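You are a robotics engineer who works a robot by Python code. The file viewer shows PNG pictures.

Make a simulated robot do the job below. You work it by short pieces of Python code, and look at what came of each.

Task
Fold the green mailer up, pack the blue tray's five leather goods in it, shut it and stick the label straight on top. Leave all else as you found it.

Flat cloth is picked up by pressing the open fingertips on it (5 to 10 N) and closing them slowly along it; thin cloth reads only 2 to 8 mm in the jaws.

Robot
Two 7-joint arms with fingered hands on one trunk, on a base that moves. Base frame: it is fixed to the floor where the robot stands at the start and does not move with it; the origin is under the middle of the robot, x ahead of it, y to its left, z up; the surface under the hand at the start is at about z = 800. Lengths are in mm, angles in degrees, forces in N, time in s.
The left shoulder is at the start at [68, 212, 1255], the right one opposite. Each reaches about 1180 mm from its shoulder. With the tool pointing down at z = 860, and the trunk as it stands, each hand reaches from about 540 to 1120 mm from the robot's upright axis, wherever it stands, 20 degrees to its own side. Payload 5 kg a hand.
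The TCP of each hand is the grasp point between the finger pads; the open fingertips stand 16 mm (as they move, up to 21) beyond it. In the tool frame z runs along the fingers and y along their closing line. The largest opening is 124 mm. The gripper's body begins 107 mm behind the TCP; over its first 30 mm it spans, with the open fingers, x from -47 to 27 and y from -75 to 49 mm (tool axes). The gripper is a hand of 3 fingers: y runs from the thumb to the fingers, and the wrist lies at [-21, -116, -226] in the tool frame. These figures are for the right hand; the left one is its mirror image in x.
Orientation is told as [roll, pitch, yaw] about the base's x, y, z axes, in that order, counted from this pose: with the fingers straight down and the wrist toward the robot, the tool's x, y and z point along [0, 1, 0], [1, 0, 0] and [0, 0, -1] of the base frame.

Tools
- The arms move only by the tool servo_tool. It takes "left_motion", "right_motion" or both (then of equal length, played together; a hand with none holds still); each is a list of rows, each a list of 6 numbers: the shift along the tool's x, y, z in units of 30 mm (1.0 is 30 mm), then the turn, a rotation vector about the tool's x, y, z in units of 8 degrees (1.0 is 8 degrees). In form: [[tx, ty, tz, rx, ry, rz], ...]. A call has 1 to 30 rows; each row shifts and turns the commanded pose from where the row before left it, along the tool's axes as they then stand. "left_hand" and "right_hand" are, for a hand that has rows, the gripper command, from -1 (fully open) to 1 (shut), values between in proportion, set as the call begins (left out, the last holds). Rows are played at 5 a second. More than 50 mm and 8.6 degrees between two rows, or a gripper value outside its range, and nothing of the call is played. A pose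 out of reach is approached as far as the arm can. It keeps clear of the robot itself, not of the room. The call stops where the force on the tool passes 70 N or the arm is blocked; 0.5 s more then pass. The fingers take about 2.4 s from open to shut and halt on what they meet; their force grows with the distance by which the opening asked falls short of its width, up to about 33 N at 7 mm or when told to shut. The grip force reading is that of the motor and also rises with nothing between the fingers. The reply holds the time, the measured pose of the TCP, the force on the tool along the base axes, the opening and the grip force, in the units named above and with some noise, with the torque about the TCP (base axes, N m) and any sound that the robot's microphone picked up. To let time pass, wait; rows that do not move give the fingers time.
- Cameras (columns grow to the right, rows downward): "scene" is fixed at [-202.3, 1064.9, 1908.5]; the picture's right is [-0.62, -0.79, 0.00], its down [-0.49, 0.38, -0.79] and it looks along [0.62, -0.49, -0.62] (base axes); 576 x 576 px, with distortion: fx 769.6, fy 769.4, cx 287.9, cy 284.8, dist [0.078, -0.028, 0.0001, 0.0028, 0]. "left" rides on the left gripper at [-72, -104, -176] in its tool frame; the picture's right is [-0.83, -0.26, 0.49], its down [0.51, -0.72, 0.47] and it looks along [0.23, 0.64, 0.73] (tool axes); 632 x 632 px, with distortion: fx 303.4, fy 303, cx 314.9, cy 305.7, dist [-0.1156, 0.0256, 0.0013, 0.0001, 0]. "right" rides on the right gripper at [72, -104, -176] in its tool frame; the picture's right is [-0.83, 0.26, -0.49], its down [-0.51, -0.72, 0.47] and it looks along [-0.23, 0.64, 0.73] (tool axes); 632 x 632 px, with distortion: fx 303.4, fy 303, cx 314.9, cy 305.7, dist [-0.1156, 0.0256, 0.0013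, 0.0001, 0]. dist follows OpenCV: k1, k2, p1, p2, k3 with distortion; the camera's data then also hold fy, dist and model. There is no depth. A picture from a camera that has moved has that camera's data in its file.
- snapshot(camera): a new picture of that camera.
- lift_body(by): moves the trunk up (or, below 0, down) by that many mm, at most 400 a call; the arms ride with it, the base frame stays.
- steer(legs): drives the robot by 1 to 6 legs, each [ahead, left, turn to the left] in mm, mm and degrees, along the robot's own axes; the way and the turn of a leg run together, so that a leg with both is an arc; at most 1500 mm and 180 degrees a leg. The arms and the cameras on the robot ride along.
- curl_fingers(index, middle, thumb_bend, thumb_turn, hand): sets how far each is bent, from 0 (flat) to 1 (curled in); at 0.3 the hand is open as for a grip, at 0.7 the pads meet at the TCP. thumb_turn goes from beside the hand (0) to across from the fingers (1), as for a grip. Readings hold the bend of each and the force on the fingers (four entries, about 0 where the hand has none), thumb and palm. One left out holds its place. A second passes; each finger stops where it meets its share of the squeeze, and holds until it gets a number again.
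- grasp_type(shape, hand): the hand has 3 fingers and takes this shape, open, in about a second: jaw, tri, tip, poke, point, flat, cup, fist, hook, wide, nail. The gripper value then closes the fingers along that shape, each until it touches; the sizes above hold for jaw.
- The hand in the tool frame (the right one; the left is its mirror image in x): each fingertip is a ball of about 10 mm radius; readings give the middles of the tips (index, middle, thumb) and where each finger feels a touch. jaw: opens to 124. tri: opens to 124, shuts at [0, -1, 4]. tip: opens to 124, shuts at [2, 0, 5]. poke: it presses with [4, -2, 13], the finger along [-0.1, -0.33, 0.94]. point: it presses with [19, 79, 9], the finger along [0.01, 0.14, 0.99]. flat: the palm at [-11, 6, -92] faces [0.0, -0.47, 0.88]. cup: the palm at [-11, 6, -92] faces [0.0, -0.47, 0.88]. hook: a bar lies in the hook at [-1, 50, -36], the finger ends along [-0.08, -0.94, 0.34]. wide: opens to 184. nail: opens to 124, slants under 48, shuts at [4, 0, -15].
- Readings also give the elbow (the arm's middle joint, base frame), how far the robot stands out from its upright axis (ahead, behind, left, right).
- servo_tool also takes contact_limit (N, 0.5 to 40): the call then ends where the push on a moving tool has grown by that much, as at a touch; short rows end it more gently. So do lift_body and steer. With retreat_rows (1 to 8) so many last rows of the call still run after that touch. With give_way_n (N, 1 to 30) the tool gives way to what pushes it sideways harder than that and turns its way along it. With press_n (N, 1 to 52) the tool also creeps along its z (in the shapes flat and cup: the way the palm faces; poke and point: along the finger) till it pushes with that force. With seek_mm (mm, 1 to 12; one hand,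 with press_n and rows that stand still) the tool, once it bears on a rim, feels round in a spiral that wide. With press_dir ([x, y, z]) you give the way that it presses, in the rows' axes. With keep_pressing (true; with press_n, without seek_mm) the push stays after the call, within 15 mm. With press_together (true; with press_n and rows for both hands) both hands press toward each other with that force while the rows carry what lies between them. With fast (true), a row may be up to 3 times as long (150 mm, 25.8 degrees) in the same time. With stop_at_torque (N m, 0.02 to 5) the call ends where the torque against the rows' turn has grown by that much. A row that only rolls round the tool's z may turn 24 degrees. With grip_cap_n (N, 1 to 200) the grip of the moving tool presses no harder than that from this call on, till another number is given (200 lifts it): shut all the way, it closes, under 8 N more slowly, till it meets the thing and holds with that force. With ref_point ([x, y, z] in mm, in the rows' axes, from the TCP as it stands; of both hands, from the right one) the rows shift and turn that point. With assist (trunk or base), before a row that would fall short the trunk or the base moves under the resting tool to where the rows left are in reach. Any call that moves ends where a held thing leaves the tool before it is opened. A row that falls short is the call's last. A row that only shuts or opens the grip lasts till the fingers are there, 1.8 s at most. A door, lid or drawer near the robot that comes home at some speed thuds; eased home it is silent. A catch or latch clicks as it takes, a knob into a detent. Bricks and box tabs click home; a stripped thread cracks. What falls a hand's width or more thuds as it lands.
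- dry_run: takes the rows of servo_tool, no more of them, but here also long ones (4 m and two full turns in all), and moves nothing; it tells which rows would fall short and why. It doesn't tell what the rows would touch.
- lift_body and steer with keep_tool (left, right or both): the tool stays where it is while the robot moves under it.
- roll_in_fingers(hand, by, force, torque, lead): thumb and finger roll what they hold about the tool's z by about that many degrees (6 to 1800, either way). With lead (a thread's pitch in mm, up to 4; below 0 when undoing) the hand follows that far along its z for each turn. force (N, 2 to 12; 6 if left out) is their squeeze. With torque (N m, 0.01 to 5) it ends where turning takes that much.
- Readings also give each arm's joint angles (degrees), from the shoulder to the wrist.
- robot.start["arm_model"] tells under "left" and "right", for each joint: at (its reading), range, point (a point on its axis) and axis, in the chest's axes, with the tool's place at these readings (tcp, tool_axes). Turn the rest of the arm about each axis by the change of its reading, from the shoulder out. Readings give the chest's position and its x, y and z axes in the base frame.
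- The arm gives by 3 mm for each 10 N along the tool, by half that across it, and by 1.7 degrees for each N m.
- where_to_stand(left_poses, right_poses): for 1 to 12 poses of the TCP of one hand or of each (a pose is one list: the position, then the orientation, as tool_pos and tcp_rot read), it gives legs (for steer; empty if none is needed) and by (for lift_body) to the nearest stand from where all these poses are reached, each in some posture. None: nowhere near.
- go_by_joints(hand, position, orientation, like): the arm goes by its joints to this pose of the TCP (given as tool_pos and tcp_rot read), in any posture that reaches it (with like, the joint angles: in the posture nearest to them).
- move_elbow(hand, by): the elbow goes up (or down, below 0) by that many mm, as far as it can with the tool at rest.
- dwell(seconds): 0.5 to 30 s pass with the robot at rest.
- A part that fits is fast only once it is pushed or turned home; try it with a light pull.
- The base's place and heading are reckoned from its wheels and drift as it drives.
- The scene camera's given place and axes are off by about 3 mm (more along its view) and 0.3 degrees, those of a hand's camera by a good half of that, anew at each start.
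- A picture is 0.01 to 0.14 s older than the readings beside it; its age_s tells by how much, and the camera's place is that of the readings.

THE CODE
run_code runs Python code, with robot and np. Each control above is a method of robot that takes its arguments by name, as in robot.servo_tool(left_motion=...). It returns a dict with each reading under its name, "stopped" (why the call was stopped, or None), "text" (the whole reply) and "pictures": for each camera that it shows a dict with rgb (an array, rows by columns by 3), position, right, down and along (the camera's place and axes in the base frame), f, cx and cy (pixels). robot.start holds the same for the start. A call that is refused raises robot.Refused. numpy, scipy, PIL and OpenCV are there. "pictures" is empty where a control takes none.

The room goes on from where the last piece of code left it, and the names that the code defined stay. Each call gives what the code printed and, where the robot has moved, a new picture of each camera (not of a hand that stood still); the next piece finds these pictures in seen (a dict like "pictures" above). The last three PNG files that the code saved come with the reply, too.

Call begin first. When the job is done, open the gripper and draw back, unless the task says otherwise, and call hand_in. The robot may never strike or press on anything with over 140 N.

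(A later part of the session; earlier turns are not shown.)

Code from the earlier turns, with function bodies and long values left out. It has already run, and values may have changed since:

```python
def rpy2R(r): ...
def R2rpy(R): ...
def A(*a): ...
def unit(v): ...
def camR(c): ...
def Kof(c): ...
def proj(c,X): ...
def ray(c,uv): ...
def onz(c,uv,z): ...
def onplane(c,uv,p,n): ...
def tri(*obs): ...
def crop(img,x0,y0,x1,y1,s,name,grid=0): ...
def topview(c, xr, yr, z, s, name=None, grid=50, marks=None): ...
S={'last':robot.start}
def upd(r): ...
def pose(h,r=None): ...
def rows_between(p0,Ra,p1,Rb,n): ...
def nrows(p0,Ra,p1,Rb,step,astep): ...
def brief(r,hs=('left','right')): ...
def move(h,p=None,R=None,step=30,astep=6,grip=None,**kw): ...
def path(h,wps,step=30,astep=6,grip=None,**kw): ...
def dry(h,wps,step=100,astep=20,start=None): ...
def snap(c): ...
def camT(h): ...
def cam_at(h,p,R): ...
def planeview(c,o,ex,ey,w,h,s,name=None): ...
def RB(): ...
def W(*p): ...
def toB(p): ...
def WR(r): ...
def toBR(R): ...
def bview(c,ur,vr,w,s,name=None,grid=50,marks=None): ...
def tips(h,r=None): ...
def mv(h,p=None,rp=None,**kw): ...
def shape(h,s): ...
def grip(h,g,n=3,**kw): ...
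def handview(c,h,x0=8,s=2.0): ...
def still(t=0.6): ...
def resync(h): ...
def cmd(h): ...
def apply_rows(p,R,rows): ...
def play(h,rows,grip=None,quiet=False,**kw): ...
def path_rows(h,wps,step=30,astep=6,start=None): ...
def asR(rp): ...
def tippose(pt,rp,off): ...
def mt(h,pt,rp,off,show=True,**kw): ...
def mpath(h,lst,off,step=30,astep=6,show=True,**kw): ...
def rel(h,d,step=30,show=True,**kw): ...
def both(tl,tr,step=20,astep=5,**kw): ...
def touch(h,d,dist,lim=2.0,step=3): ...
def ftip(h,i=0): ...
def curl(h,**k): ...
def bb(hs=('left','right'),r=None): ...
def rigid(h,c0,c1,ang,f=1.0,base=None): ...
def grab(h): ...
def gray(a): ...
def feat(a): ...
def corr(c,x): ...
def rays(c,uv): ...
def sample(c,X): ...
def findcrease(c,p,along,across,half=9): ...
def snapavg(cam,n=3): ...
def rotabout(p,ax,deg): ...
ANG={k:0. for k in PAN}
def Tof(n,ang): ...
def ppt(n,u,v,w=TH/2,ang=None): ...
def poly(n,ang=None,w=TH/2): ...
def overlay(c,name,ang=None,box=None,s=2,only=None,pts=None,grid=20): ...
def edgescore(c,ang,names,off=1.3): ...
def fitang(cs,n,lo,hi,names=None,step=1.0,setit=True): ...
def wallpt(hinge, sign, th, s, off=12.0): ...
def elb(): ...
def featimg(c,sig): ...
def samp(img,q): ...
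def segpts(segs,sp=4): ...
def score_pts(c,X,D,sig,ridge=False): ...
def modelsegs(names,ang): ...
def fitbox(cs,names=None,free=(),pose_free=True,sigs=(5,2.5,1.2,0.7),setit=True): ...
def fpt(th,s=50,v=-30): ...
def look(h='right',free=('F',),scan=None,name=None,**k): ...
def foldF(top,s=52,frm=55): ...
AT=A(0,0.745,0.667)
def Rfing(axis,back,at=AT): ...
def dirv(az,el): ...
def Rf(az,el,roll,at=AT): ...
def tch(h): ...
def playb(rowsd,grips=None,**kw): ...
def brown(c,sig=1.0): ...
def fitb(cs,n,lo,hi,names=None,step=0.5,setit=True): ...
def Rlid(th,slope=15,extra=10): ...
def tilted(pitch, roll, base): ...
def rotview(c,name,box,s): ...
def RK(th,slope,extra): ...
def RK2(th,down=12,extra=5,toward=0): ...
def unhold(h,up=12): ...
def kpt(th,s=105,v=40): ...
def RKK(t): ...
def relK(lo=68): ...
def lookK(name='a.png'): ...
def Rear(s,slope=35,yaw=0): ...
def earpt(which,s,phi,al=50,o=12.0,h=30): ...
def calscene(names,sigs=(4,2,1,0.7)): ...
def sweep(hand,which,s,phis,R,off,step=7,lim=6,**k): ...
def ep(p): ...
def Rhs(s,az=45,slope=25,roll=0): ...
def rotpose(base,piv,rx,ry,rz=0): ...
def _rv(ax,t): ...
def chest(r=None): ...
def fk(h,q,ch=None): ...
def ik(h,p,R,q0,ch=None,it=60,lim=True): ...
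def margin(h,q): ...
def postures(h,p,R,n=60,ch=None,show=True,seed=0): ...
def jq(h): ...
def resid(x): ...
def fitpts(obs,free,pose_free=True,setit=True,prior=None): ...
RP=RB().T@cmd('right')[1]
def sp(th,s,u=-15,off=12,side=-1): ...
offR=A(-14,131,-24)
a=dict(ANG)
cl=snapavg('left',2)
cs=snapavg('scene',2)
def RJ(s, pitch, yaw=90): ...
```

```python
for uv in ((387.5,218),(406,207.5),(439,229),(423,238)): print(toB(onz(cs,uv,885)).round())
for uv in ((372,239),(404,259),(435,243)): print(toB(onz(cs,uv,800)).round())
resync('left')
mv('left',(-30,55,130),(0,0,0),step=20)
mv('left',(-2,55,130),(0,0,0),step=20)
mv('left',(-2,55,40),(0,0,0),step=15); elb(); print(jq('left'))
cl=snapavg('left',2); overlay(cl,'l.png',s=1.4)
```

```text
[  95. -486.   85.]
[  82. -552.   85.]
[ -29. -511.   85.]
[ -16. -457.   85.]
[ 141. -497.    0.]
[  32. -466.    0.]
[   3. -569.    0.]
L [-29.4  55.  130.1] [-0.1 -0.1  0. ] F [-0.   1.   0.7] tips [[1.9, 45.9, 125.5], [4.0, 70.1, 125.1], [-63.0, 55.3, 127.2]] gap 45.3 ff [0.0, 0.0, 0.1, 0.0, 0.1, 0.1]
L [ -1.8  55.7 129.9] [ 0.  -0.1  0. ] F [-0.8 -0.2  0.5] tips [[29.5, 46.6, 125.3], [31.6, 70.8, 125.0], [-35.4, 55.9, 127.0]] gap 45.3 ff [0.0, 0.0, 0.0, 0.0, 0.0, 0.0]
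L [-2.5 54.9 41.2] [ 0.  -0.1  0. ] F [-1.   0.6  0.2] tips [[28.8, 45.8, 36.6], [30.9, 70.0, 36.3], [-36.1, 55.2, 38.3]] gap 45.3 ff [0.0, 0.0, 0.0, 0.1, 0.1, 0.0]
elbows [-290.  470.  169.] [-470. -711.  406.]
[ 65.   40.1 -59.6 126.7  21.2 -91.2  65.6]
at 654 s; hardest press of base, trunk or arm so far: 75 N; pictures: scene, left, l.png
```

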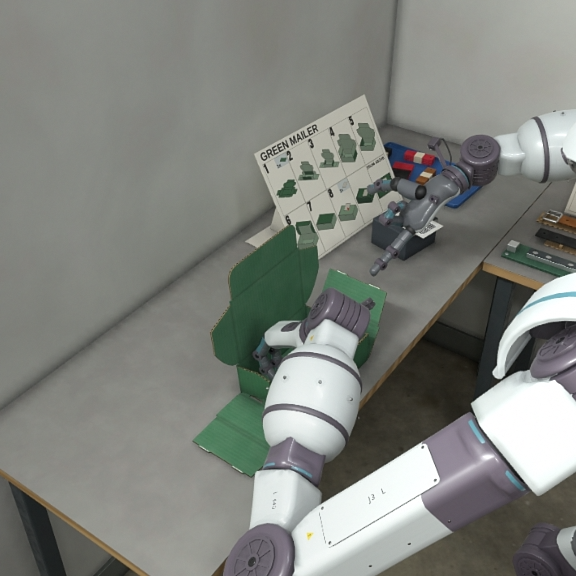

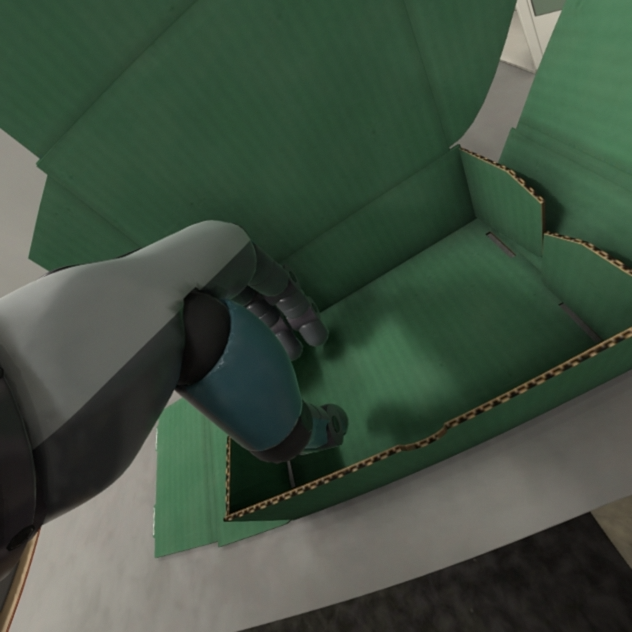

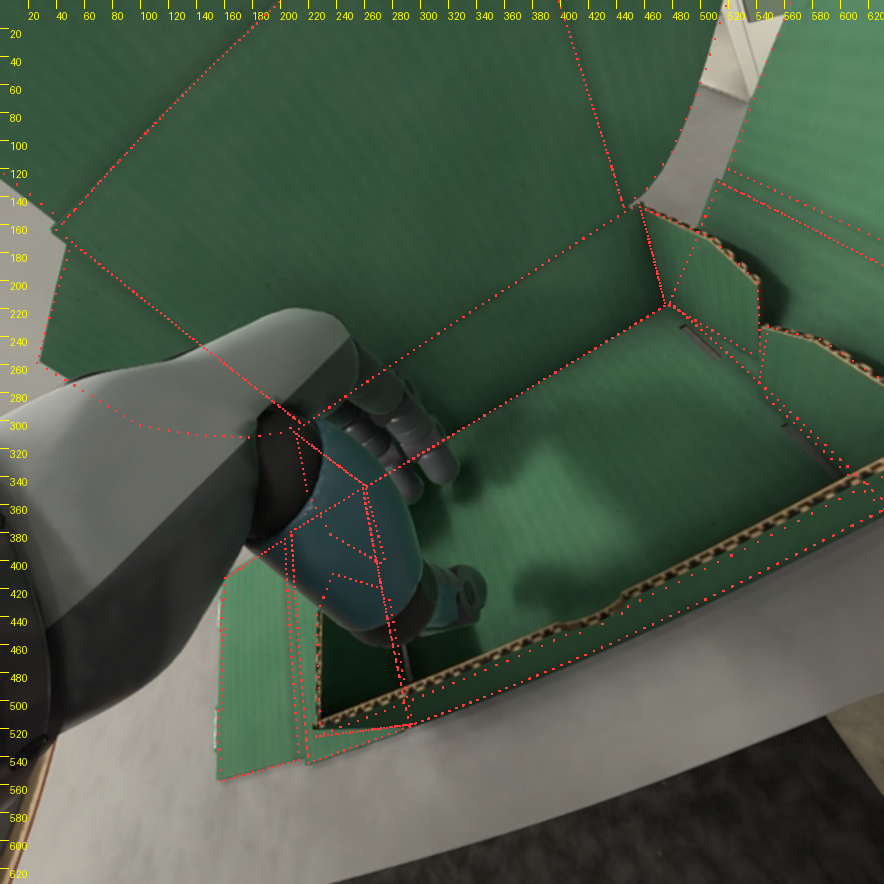

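```python
crop(cl,432,120,632,400,3.4,'l2.png',grid=20)
crop(cl,190,400,450,580,3.6,'l3.png',grid=20)
fitbox([cl],['base','K','lid','wL','wR','SL','IL','SR'],free=['K','SR'],sigs=(1.2,0.7))
print(fitb([cl],'F',80,98,['F']), fitb([cl],'eKR',70,105), fitb([cl],'eFR',70,105), fitb([cl],'eFL',70,105))
overlay(cl,'l.png',s=1.5)
```

```text
fit (array([-0.3,  1.1]), np.float64(0.1)) {'K': 83.2, 'SR': 57.7} score 120.5
('F', 91.5, 4.23, -0.08) ('eKR', 82.0, 2.17, -0.06) ('eFR', 89.0, 1.27, -0.03) ('eFL', 95.0, 1.21, -0.08)
at 654 s; hardest press of base, trunk or arm so far: 75 N; pictures: l2.png, l3.png, l.png
```

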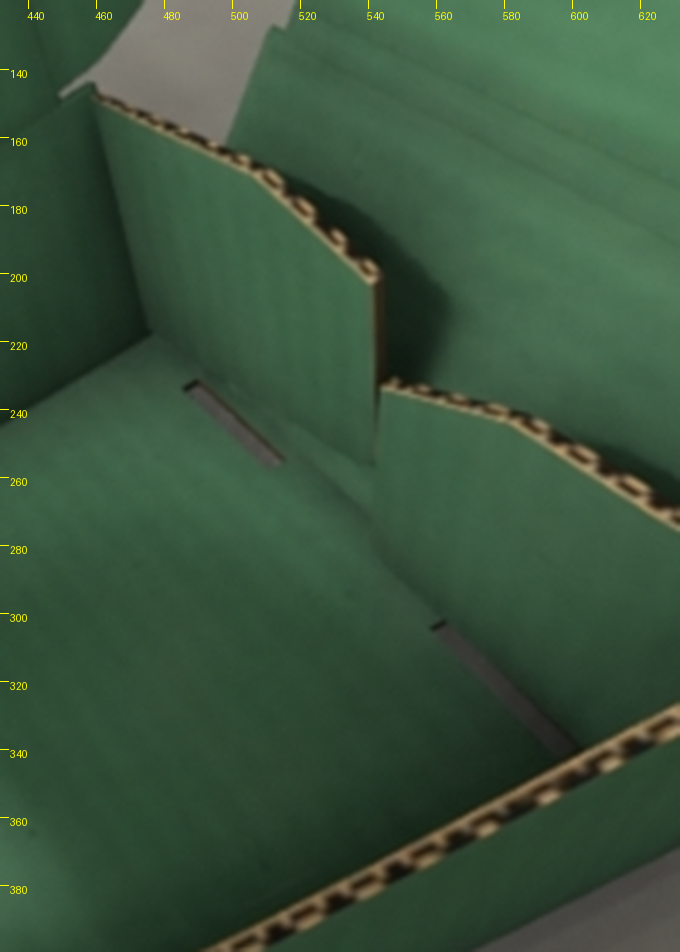

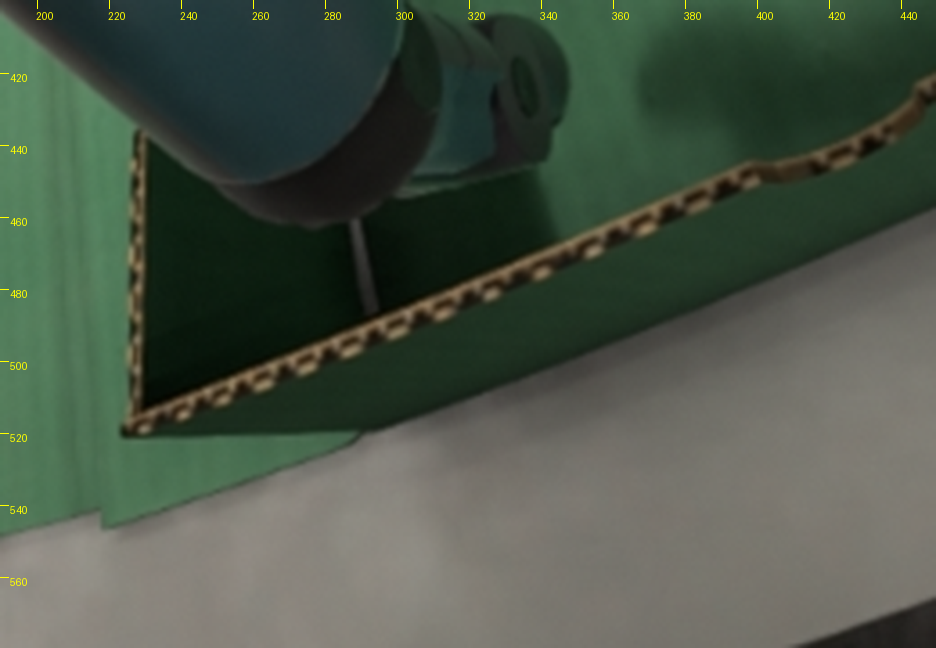

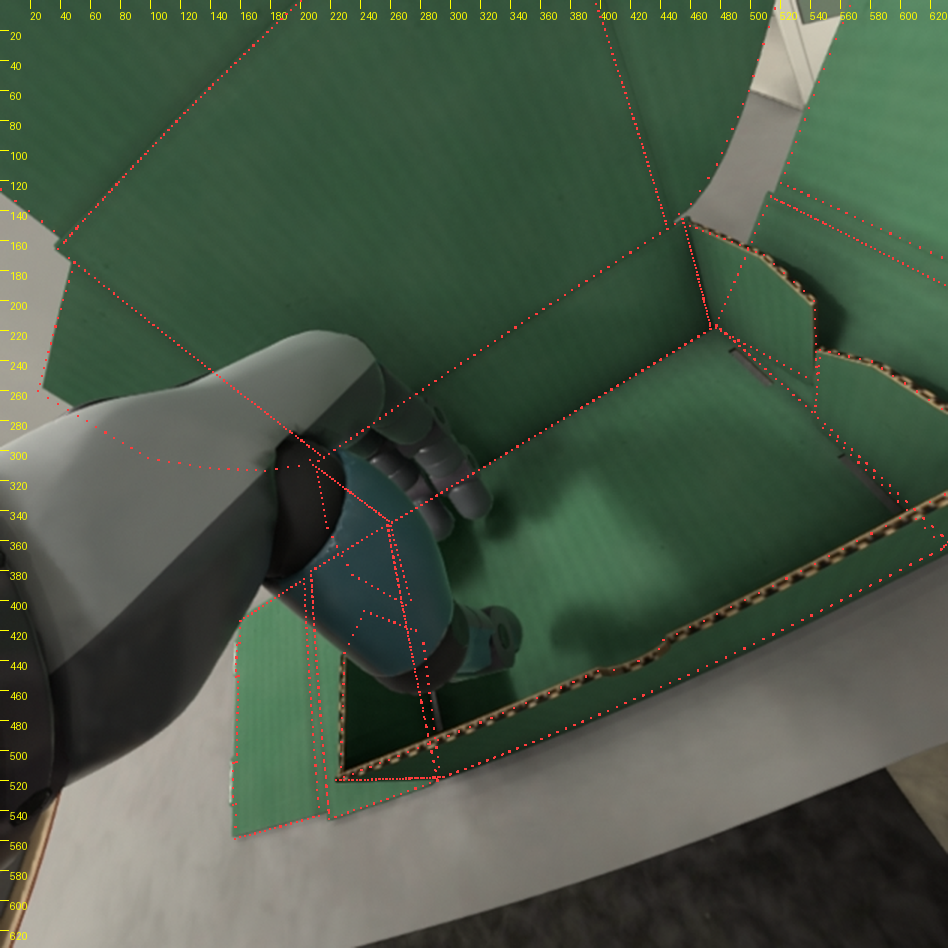

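```python
mv('left',(-2,55,22),(0,0,0),step=8)
r=play('left',[[0]*6]*8,quiet=True,press_n=16,keep_pressing=True); bb('left')
resync('right'); mt('right',(-30,-270,210),RP,offR,step=25)
shape('right','flat'); print(S['last']['right_fingertips'])
RD=RJ(-1,0,85)
tp=tippose((-30,-250,210),RD,A(0,131,-24))
q,ok=ik('right',*tp,[60,70,-55,110,125,-50,-75]); print(q.round(),ok,toB(fk('right',q)[2][3]).round())
r=upd(robot.go_by_joints(hand='right',position=[float(x) for x in tp[0]],orientation=[float(x) for x in R2rpy(tp[1])],like=[float(x) for x in q])); resync('right'); bb(); elb(); print(jq('right'),S['last']['right_fingertips'])
```

```text
L [-2.5 55.5 21.2] [ 0.  -0.1 -0.1] F [0.8 0.2 0.4] tips [[28.8, 46.4, 16.6], [30.9, 70.5, 16.3], [-36.1, 55.8, 18.3]] gap 45.3 ff [0.0, 0.1, 0.0, 0.0, 0.1, 0.0]
L [-2.3 54.7 19.9] [-0.2  0.  -0.2] F [-0.7  0.5 16.9] tips [[30.0, 47.4, 14.6], [31.2, 69.7, 14.8], [-35.6, 55.6, 15.1]] gap 45.3 ff [5.5, 0.0, 0.0, 0.0, 12.0, 0.1]
R [ -21.3 -287.1  341.2] [180.   74.   71.3] F [-0.3 -0.  -0.4] tips [[-35.4, -355.5, 327.8], [-31.1, -269.4, 209.2], [65.1, -403.7, 308.6]] gap 98.3 ff [0.0, 0.1, 0.0, 0.0, 0.1, 0.1]
[[15.6, 116.7, -27.2], [-15.0, 130.6, -23.3], [55.0, 68.0, -58.0]]
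[ 79.  79. -54. 112. 114. -71. -58.] True [-425. -699.  398.]
L [-2.6 54.3 18.1] [-0.2 -0.1 -0.2] F [ 0.2 -0.8 15.4] tips [[25.2, 47.0, 13.6], [27.6, 69.6, 14.2], [-28.7, 53.1, 15.8]] gap 42.4 ff [5.2, 2.7, 0.0, 0.1, 7.8, 0.0]
R [ -41.5 -380.5  186.4] [ 0.  -0.1 84.9] F [-0.5  0.5 -0.4] tips [[-47.3, -260.8, 216.7], [-15.0, -251.8, 209.9], [-86.9, -307.5, 244.7]] gap 0.2 ff [0.1, 0.0, 0.0, 0.1, 0.0, 0.0]
elbows [-296.  472.  156.] [-426. -703.  399.]
[ 81.6  79.1 -56.5 112.4 114.8 -70.4 -57.9] [[16.4, 118.8, -30.1], [-15.0, 130.6, -23.3], [51.7, 68.8, -58.2]]
at 665 s; hardest press of base, trunk or arm so far: 75 N; pictures: scene, right, left
```

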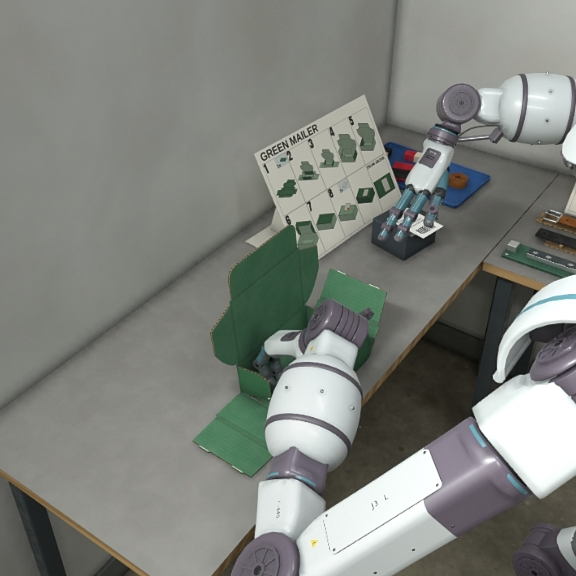

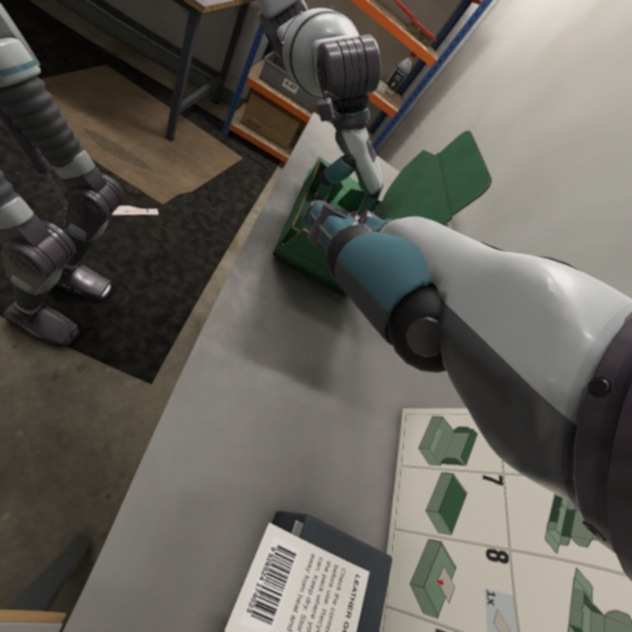

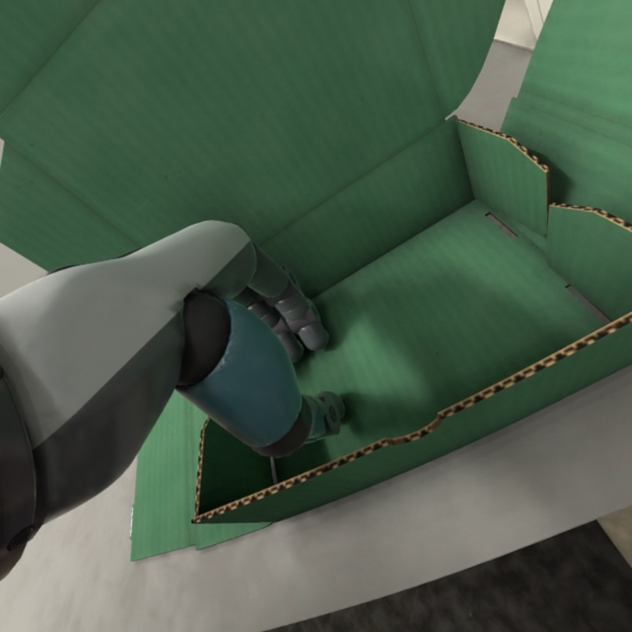

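```python
offI=ftip('right',0); RN=RJ(-1,-8,92)
mpath('right',[((-40,-150,200),RN),((-48,-60,130),RN),((-50,-58,58),RN)],offI,step=20); elb()
offI=ftip('right',0)
for u in (-64,-68):
    mt('right',(u,-58,58),RN,offI,step=3); cl=snapavg('left',1); print(fitb([cl],'F',75,98,['F']),tch('right'))
overlay(cl,'l.png',s=1.4)
```

```text
R [ -31.6 -180.8   43.2] [-0.2  8.4 92.1] F [-0.2  0.1  0.4] tips [[-52.6, -59.6, 55.6], [-21.6, -47.7, 47.2], [-86.3, -106.3, 90.5]] gap 0.2 ff [0.1, 0.0, 0.0, 0.1, 0.0, 0.0]
elbows [-298.  471.  157.] [-282. -606.  281.]
R [ -43.4 -179.3   43. ] [-0.3  8.3 92.1] F [ 0.3 -0.8 -0.1] tips [[-64.5, -58.2, 55.5], [-33.5, -46.3, 47.3], [-98.2, -104.9, 90.4]] gap 0.2 ff [0.2, 0.1, 0.0, 0.0, 0.1, 0.1]
('F', 90.0, 3.54, -0.01) []
R [ -47.4 -179.4   43.2] [-0.2  8.3 92. ] F [ 0.2 -0.1 -0.2] tips [[-68.2, -58.1, 55.8], [-37.1, -46.3, 47.5], [-101.9, -104.8, 90.7]] gap 0.2 ff [0.5, 0.0, 0.1, 0.0, 0.1, 0.0]
('F', 87.5, 3.34, -0.01) []
at 670 s; hardest press of base, trunk or arm so far: 75 N; pictures: scene, right, l.png
```

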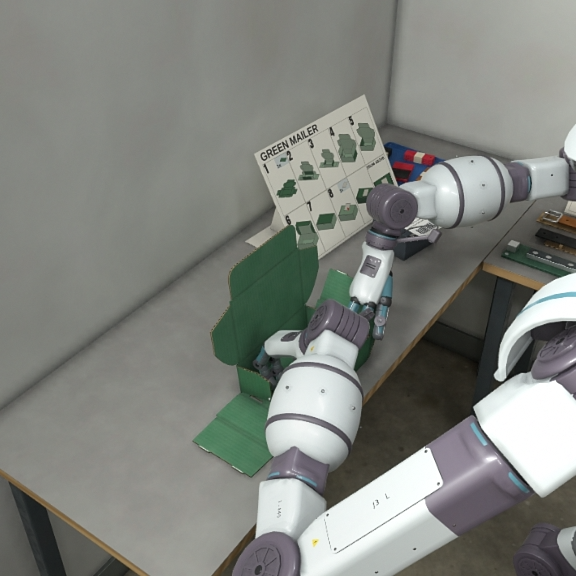

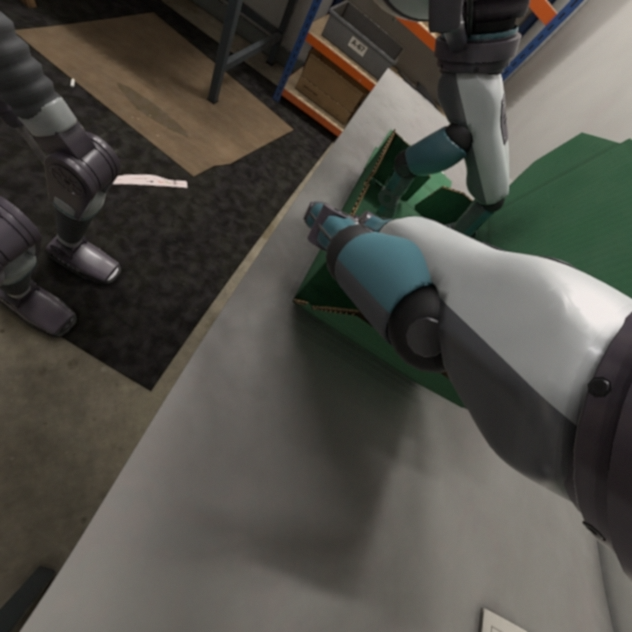

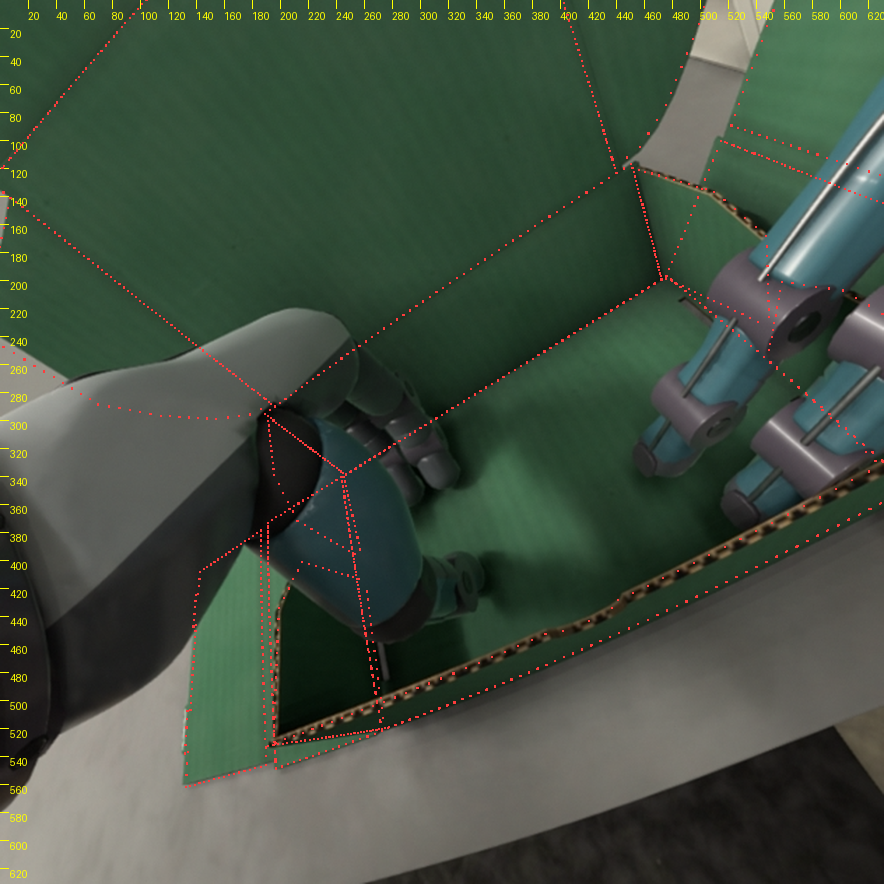

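```python
mt('right',(-69.5,-58,58),RN,offI,step=3,show=False)
mpath('right',[((-52,-58,60),RN),((-48,-60,130),RN),((-40,-150,200),RN)],offI,step=20,show=False)
cl=snapavg('left',1); print(fitb([cl],'F',75,98,['F']))
offR=ftip('right',1)
def xw(x,w,u=14,s=-1): return A(u,s*(118.3+x),w)
mpath('right',[(xw(115,190),RJ(-1,15,75)),(xw(115,110),RJ(-1,25,72)),(xw(95,95),RJ(-1,25,72))],offR,step=20); elb(); print(jq('right'))
r=dry('right',[tippose(xw(x,w),RJ(-1,p,y),offR) for x,w,p,y in ((35,114,25,72),(-15,126,22,74),(-53,89,5,78),(-52,62,-8,80))],step=30,astep=7)
```

```text
('F', 86.5, 3.26, 0.0)
R [ -33.8 -312.4   17.7] [ -0.2 -25.   71.9] F [-0.4  0.5  0.4] tips [[-20.8, -218.0, 95.1], [14.1, -213.8, 94.1], [-71.4, -260.3, 99.4]] gap 118.9 ff [0.0, 0.0, 0.0, 0.1, 0.1, 0.0]
elbows [-296.  473.  156.] [-442. -692.  337.]
[ 55.4  75.5 -56.2 106.8 139.1 -37.7 -87. ]
10 rows: every row is in reach
right fingertips at the last pose, as now bent (base frame): [[663.0, 272.0, 870.0], [694.0, 287.0, 862.0], [634.0, 224.0, 904.0]]
at 677 s; hardest press of base, trunk or arm so far: 75 N; pictures: scene, right
```

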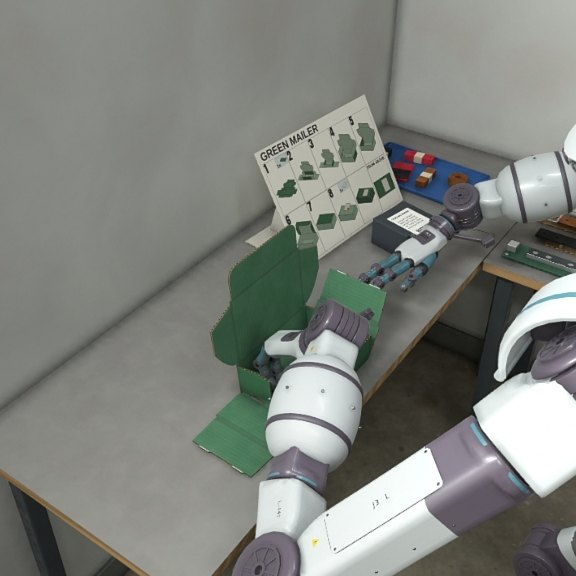

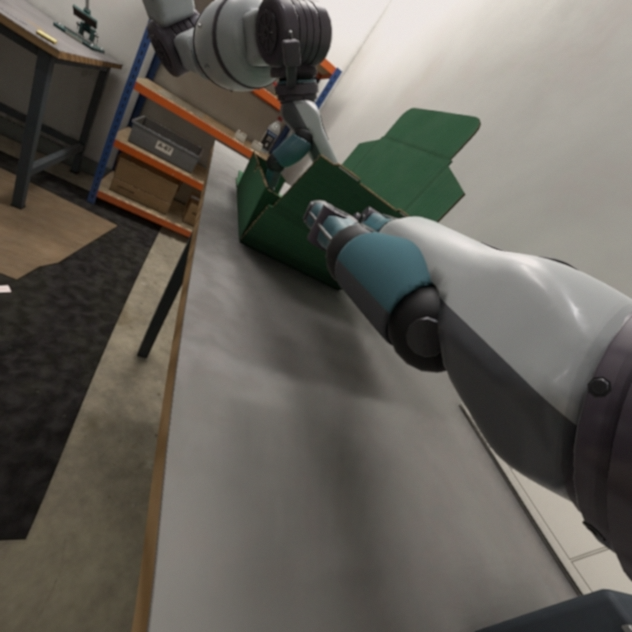

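```python
mpath('right',[(xw(x,w),RJ(-1,p,y)) for x,w,p,y in ((72,93,25,72),(52,105,25,72),(32,115,25,72),(8,122,25,72),(-15,125,22,74))],offR,step=6,astep=2); print(tch('right')); bb('left')
cl=snapavg('left',1); a=dict(ANG); a.update(SR=91,rR=15,IR=15); overlay(cl,'l.png',ang=a,s=1.4)
```

```text
R [ -30.1 -207.5   53.2] [ -0.2 -22.   73.9] F [ 0.3 -2.8  0.4] tips [[-19.3, -109.0, 125.6], [15.8, -104.1, 123.3], [-68.3, -152.8, 132.8]] gap 118.9 ff [0.0, 1.9, 0.0, 0.0, 0.1, 0.0]
['right_touch: [-, [-10.3, 141.4, -20.9], -]']
L [-2.8 54.4 18.3] [-0.2 -0.3  0. ] F [-0.6  0.4 17.4] tips [[26.2, 46.7, 14.8], [28.4, 69.0, 13.9], [-30.6, 53.3, 16.2]] gap 43.8 ff [6.6, 1.8, 0.0, 0.0, 7.9, 0.0]
at 681 s; hardest press of base, trunk or arm so far: 75 N; pictures: scene, right, l.png
```

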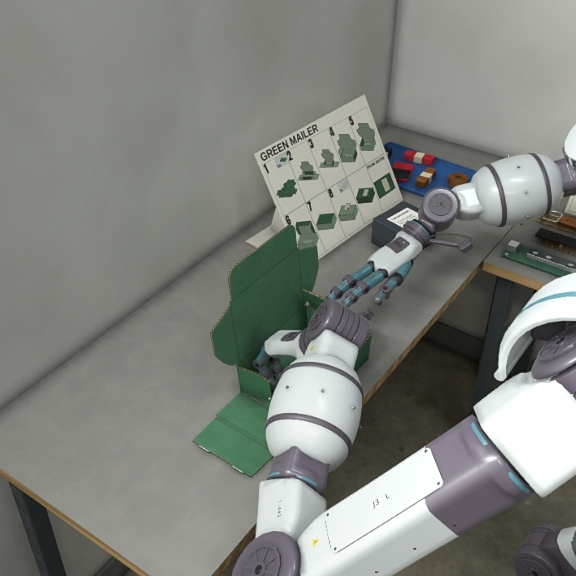

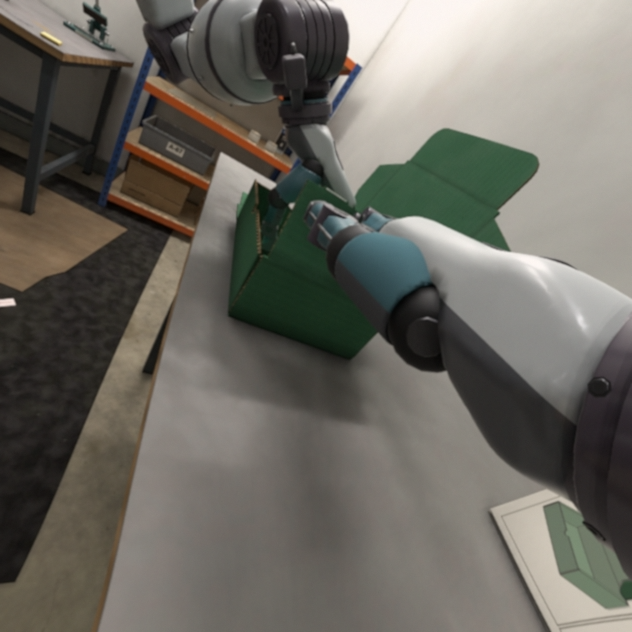

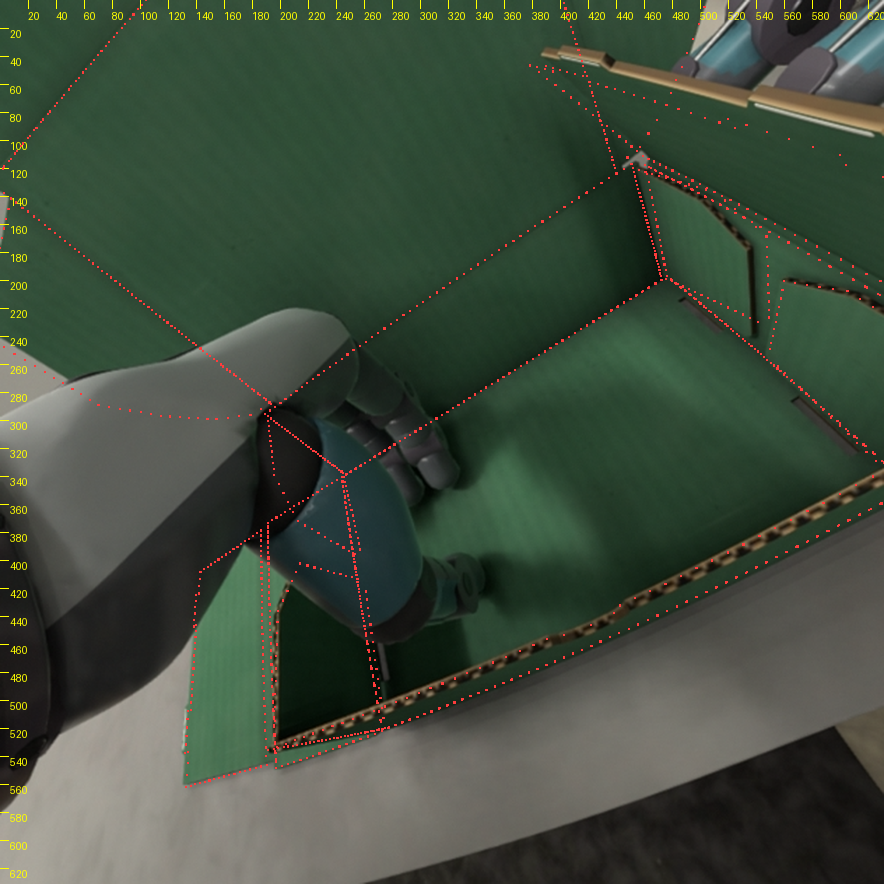

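```python
mpath('right',[(xw(x,w),RJ(-1,p,y)) for x,w,p,y in ((-28,119,19,75),(-39,110,15,76),(-47,99,10,77),(-51,88,5,78))],offR,step=5,astep=2); print(tch('right')); bb('left')
cl=snapavg('left',1); a=dict(ANG); a.update(SR=91,rR=45,IR=45,eKR=90,eFR=90); overlay(cl,'l.png',ang=a,s=1.4)
```

```text
R [ -26.4 -189.    55.1] [-0.1 -5.6 77.9] F [-0.2 -1.6  2. ] tips [[-19.0, -73.9, 97.0], [14.8, -66.9, 93.2], [-63.9, -116.8, 119.6]] gap 118.9 ff [0.0, 2.0, 0.0, 0.1, 0.1, 0.0]
['right_touch: [-, [-14.9, 130.3, -15.9], -]']
L [-2.8 54.4 18.3] [-0.2 -0.3  0. ] F [-0.6  0.5 15.5] tips [[26.2, 46.7, 14.8], [28.4, 69.0, 13.9], [-30.6, 53.3, 16.2]] gap 43.8 ff [6.4, 2.1, 0.1, 0.0, 7.5, 0.1]
at 684 s; hardest press of base, trunk or arm so far: 75 N; pictures: scene, right, l.png
```

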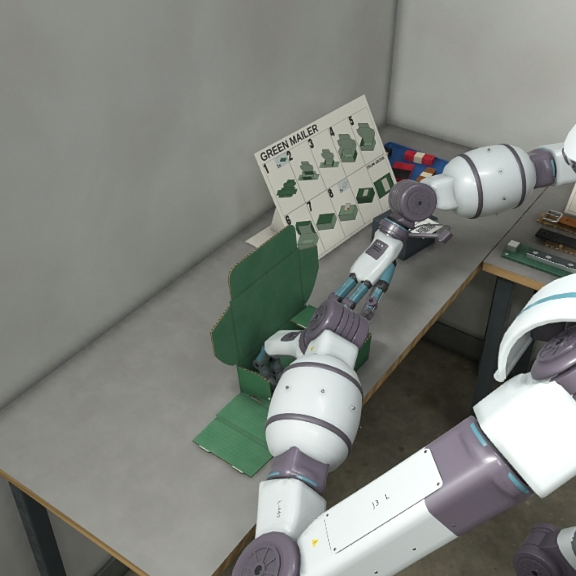

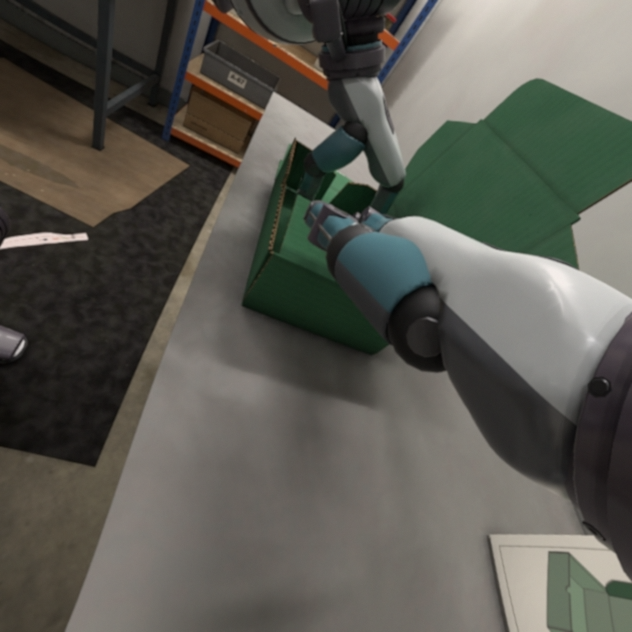

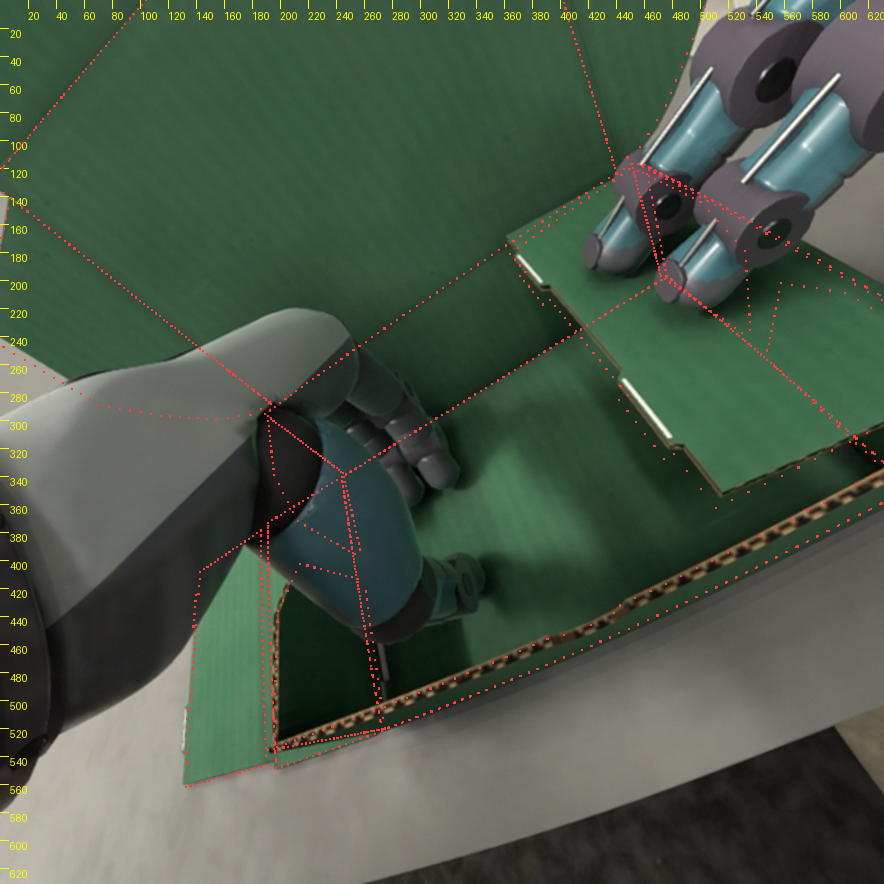

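```python
mpath('right',[(xw(x,w),RJ(-1,p,y)) for x,w,p,y in ((-53,75,-2,80),(-52,63,-9,82),(-49,54,-14,83))],offR,step=4,astep=2); print(tch('right')); bb('left'); elb()
cl=snapavg('left',1); cr=snapavg('right',1); a=dict(ANG); a.update(SR=91,rR=62,IR=62,eKR=90,eFR=90); overlay(cl,'l.png',ang=a,s=1.4); overlay(cr,'r.png',ang=a,box=(150,50,500,400),s=2.5)
```

```text
R [ -18.1 -198.2   63. ] [-0.5 13.5 82.9] F [0.4 0.3 2.5] tips [[-20.1, -75.5, 65.1], [13.2, -67.1, 57.6], [-60.0, -112.0, 103.1]] gap 118.9 ff [0.0, 2.2, 0.1, 0.0, 0.0, 0.0]
['right_touch: [-, [-14.9, 130.4, -17.3], -]']
L [-2.8 54.4 18.3] [-0.2 -0.3  0. ] F [-0.4  0.9 15.7] tips [[26.2, 46.7, 14.8], [28.4, 69.0, 13.9], [-30.6, 53.3, 16.2]] gap 44.1 ff [6.1, 2.2, 0.0, 0.0, 7.6, 0.1]
elbows [-297.  471.  158.] [-268. -614.  332.]
at 687 s; hardest press of base, trunk or arm so far: 75 N; pictures: scene, right, l.png, r.png
```

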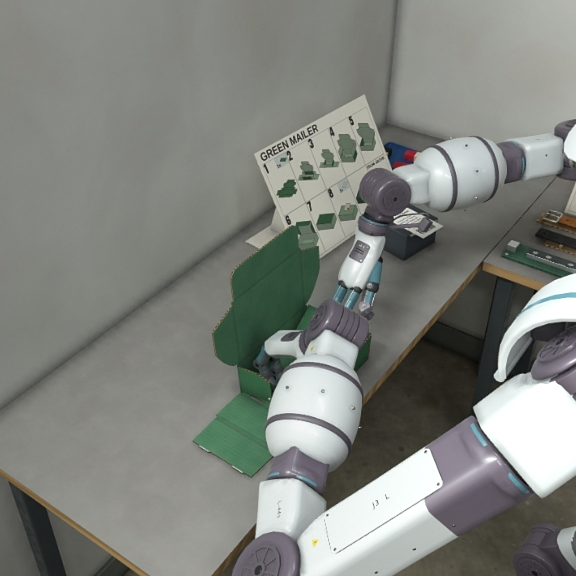

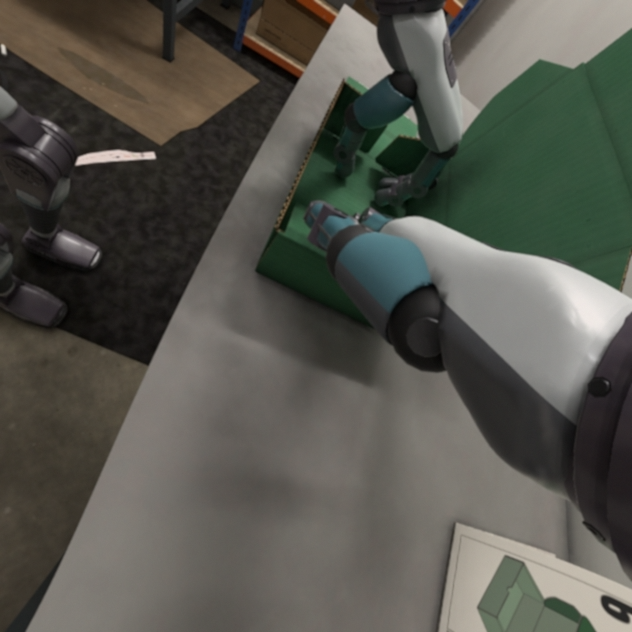

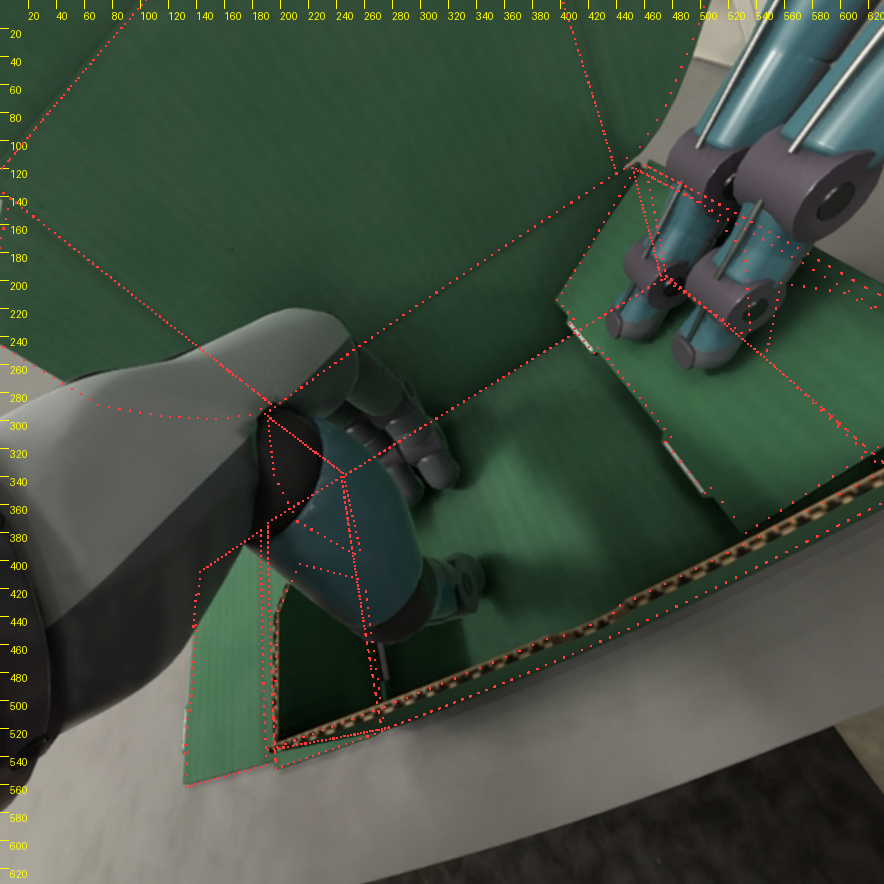

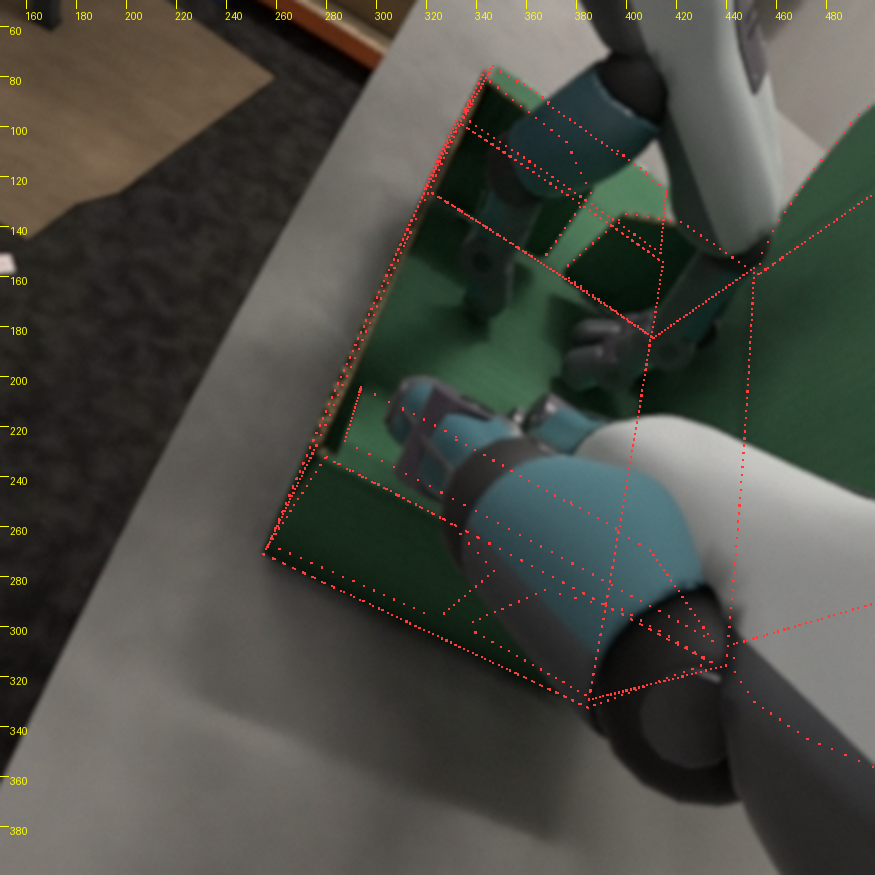

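```python
mpath('right',[(xw(x,w),RJ(-1,p,y)) for x,w,p,y in ((-51,75,-2,80),(-44,100,10,80),(-30,125,15,80),(-15,150,15,80),(-5,200,15,80))],offR,step=8,astep=3); bb('left')
cl=snapavg('left',2); cr=snapavg('right',2); cs=snapavg('scene',2)
ANG.update(SR=60,rR=39,IR=39,eKR=88,eFR=90)
overlay(cl,'l.png',s=1.4); overlay(cr,'r.png',box=(150,50,500,400),s=2.5)
```

```text
R [ -22.3 -228.4  143.5] [ -0.3 -15.2  80.1] F [-0.3  0.1  0.4] tips [[-21.0, -121.5, 203.8], [14.2, -112.1, 200.3], [-64.8, -169.1, 217.4]] gap 118.9 ff [0.0, 0.0, 0.0, 0.0, 0.1, 0.1]
L [-2.8 54.4 18.3] [-0.2 -0.3  0. ] F [ 0.7  0.1 16.2] tips [[26.2, 46.7, 14.8], [28.4, 69.0, 13.9], [-31.7, 53.0, 16.1]] gap 44.1 ff [6.6, 2.2, 0.0, 0.0, 7.9, 0.0]
at 692 s; hardest press of base, trunk or arm so far: 75 N; pictures: scene, right, l.png, r.png
```

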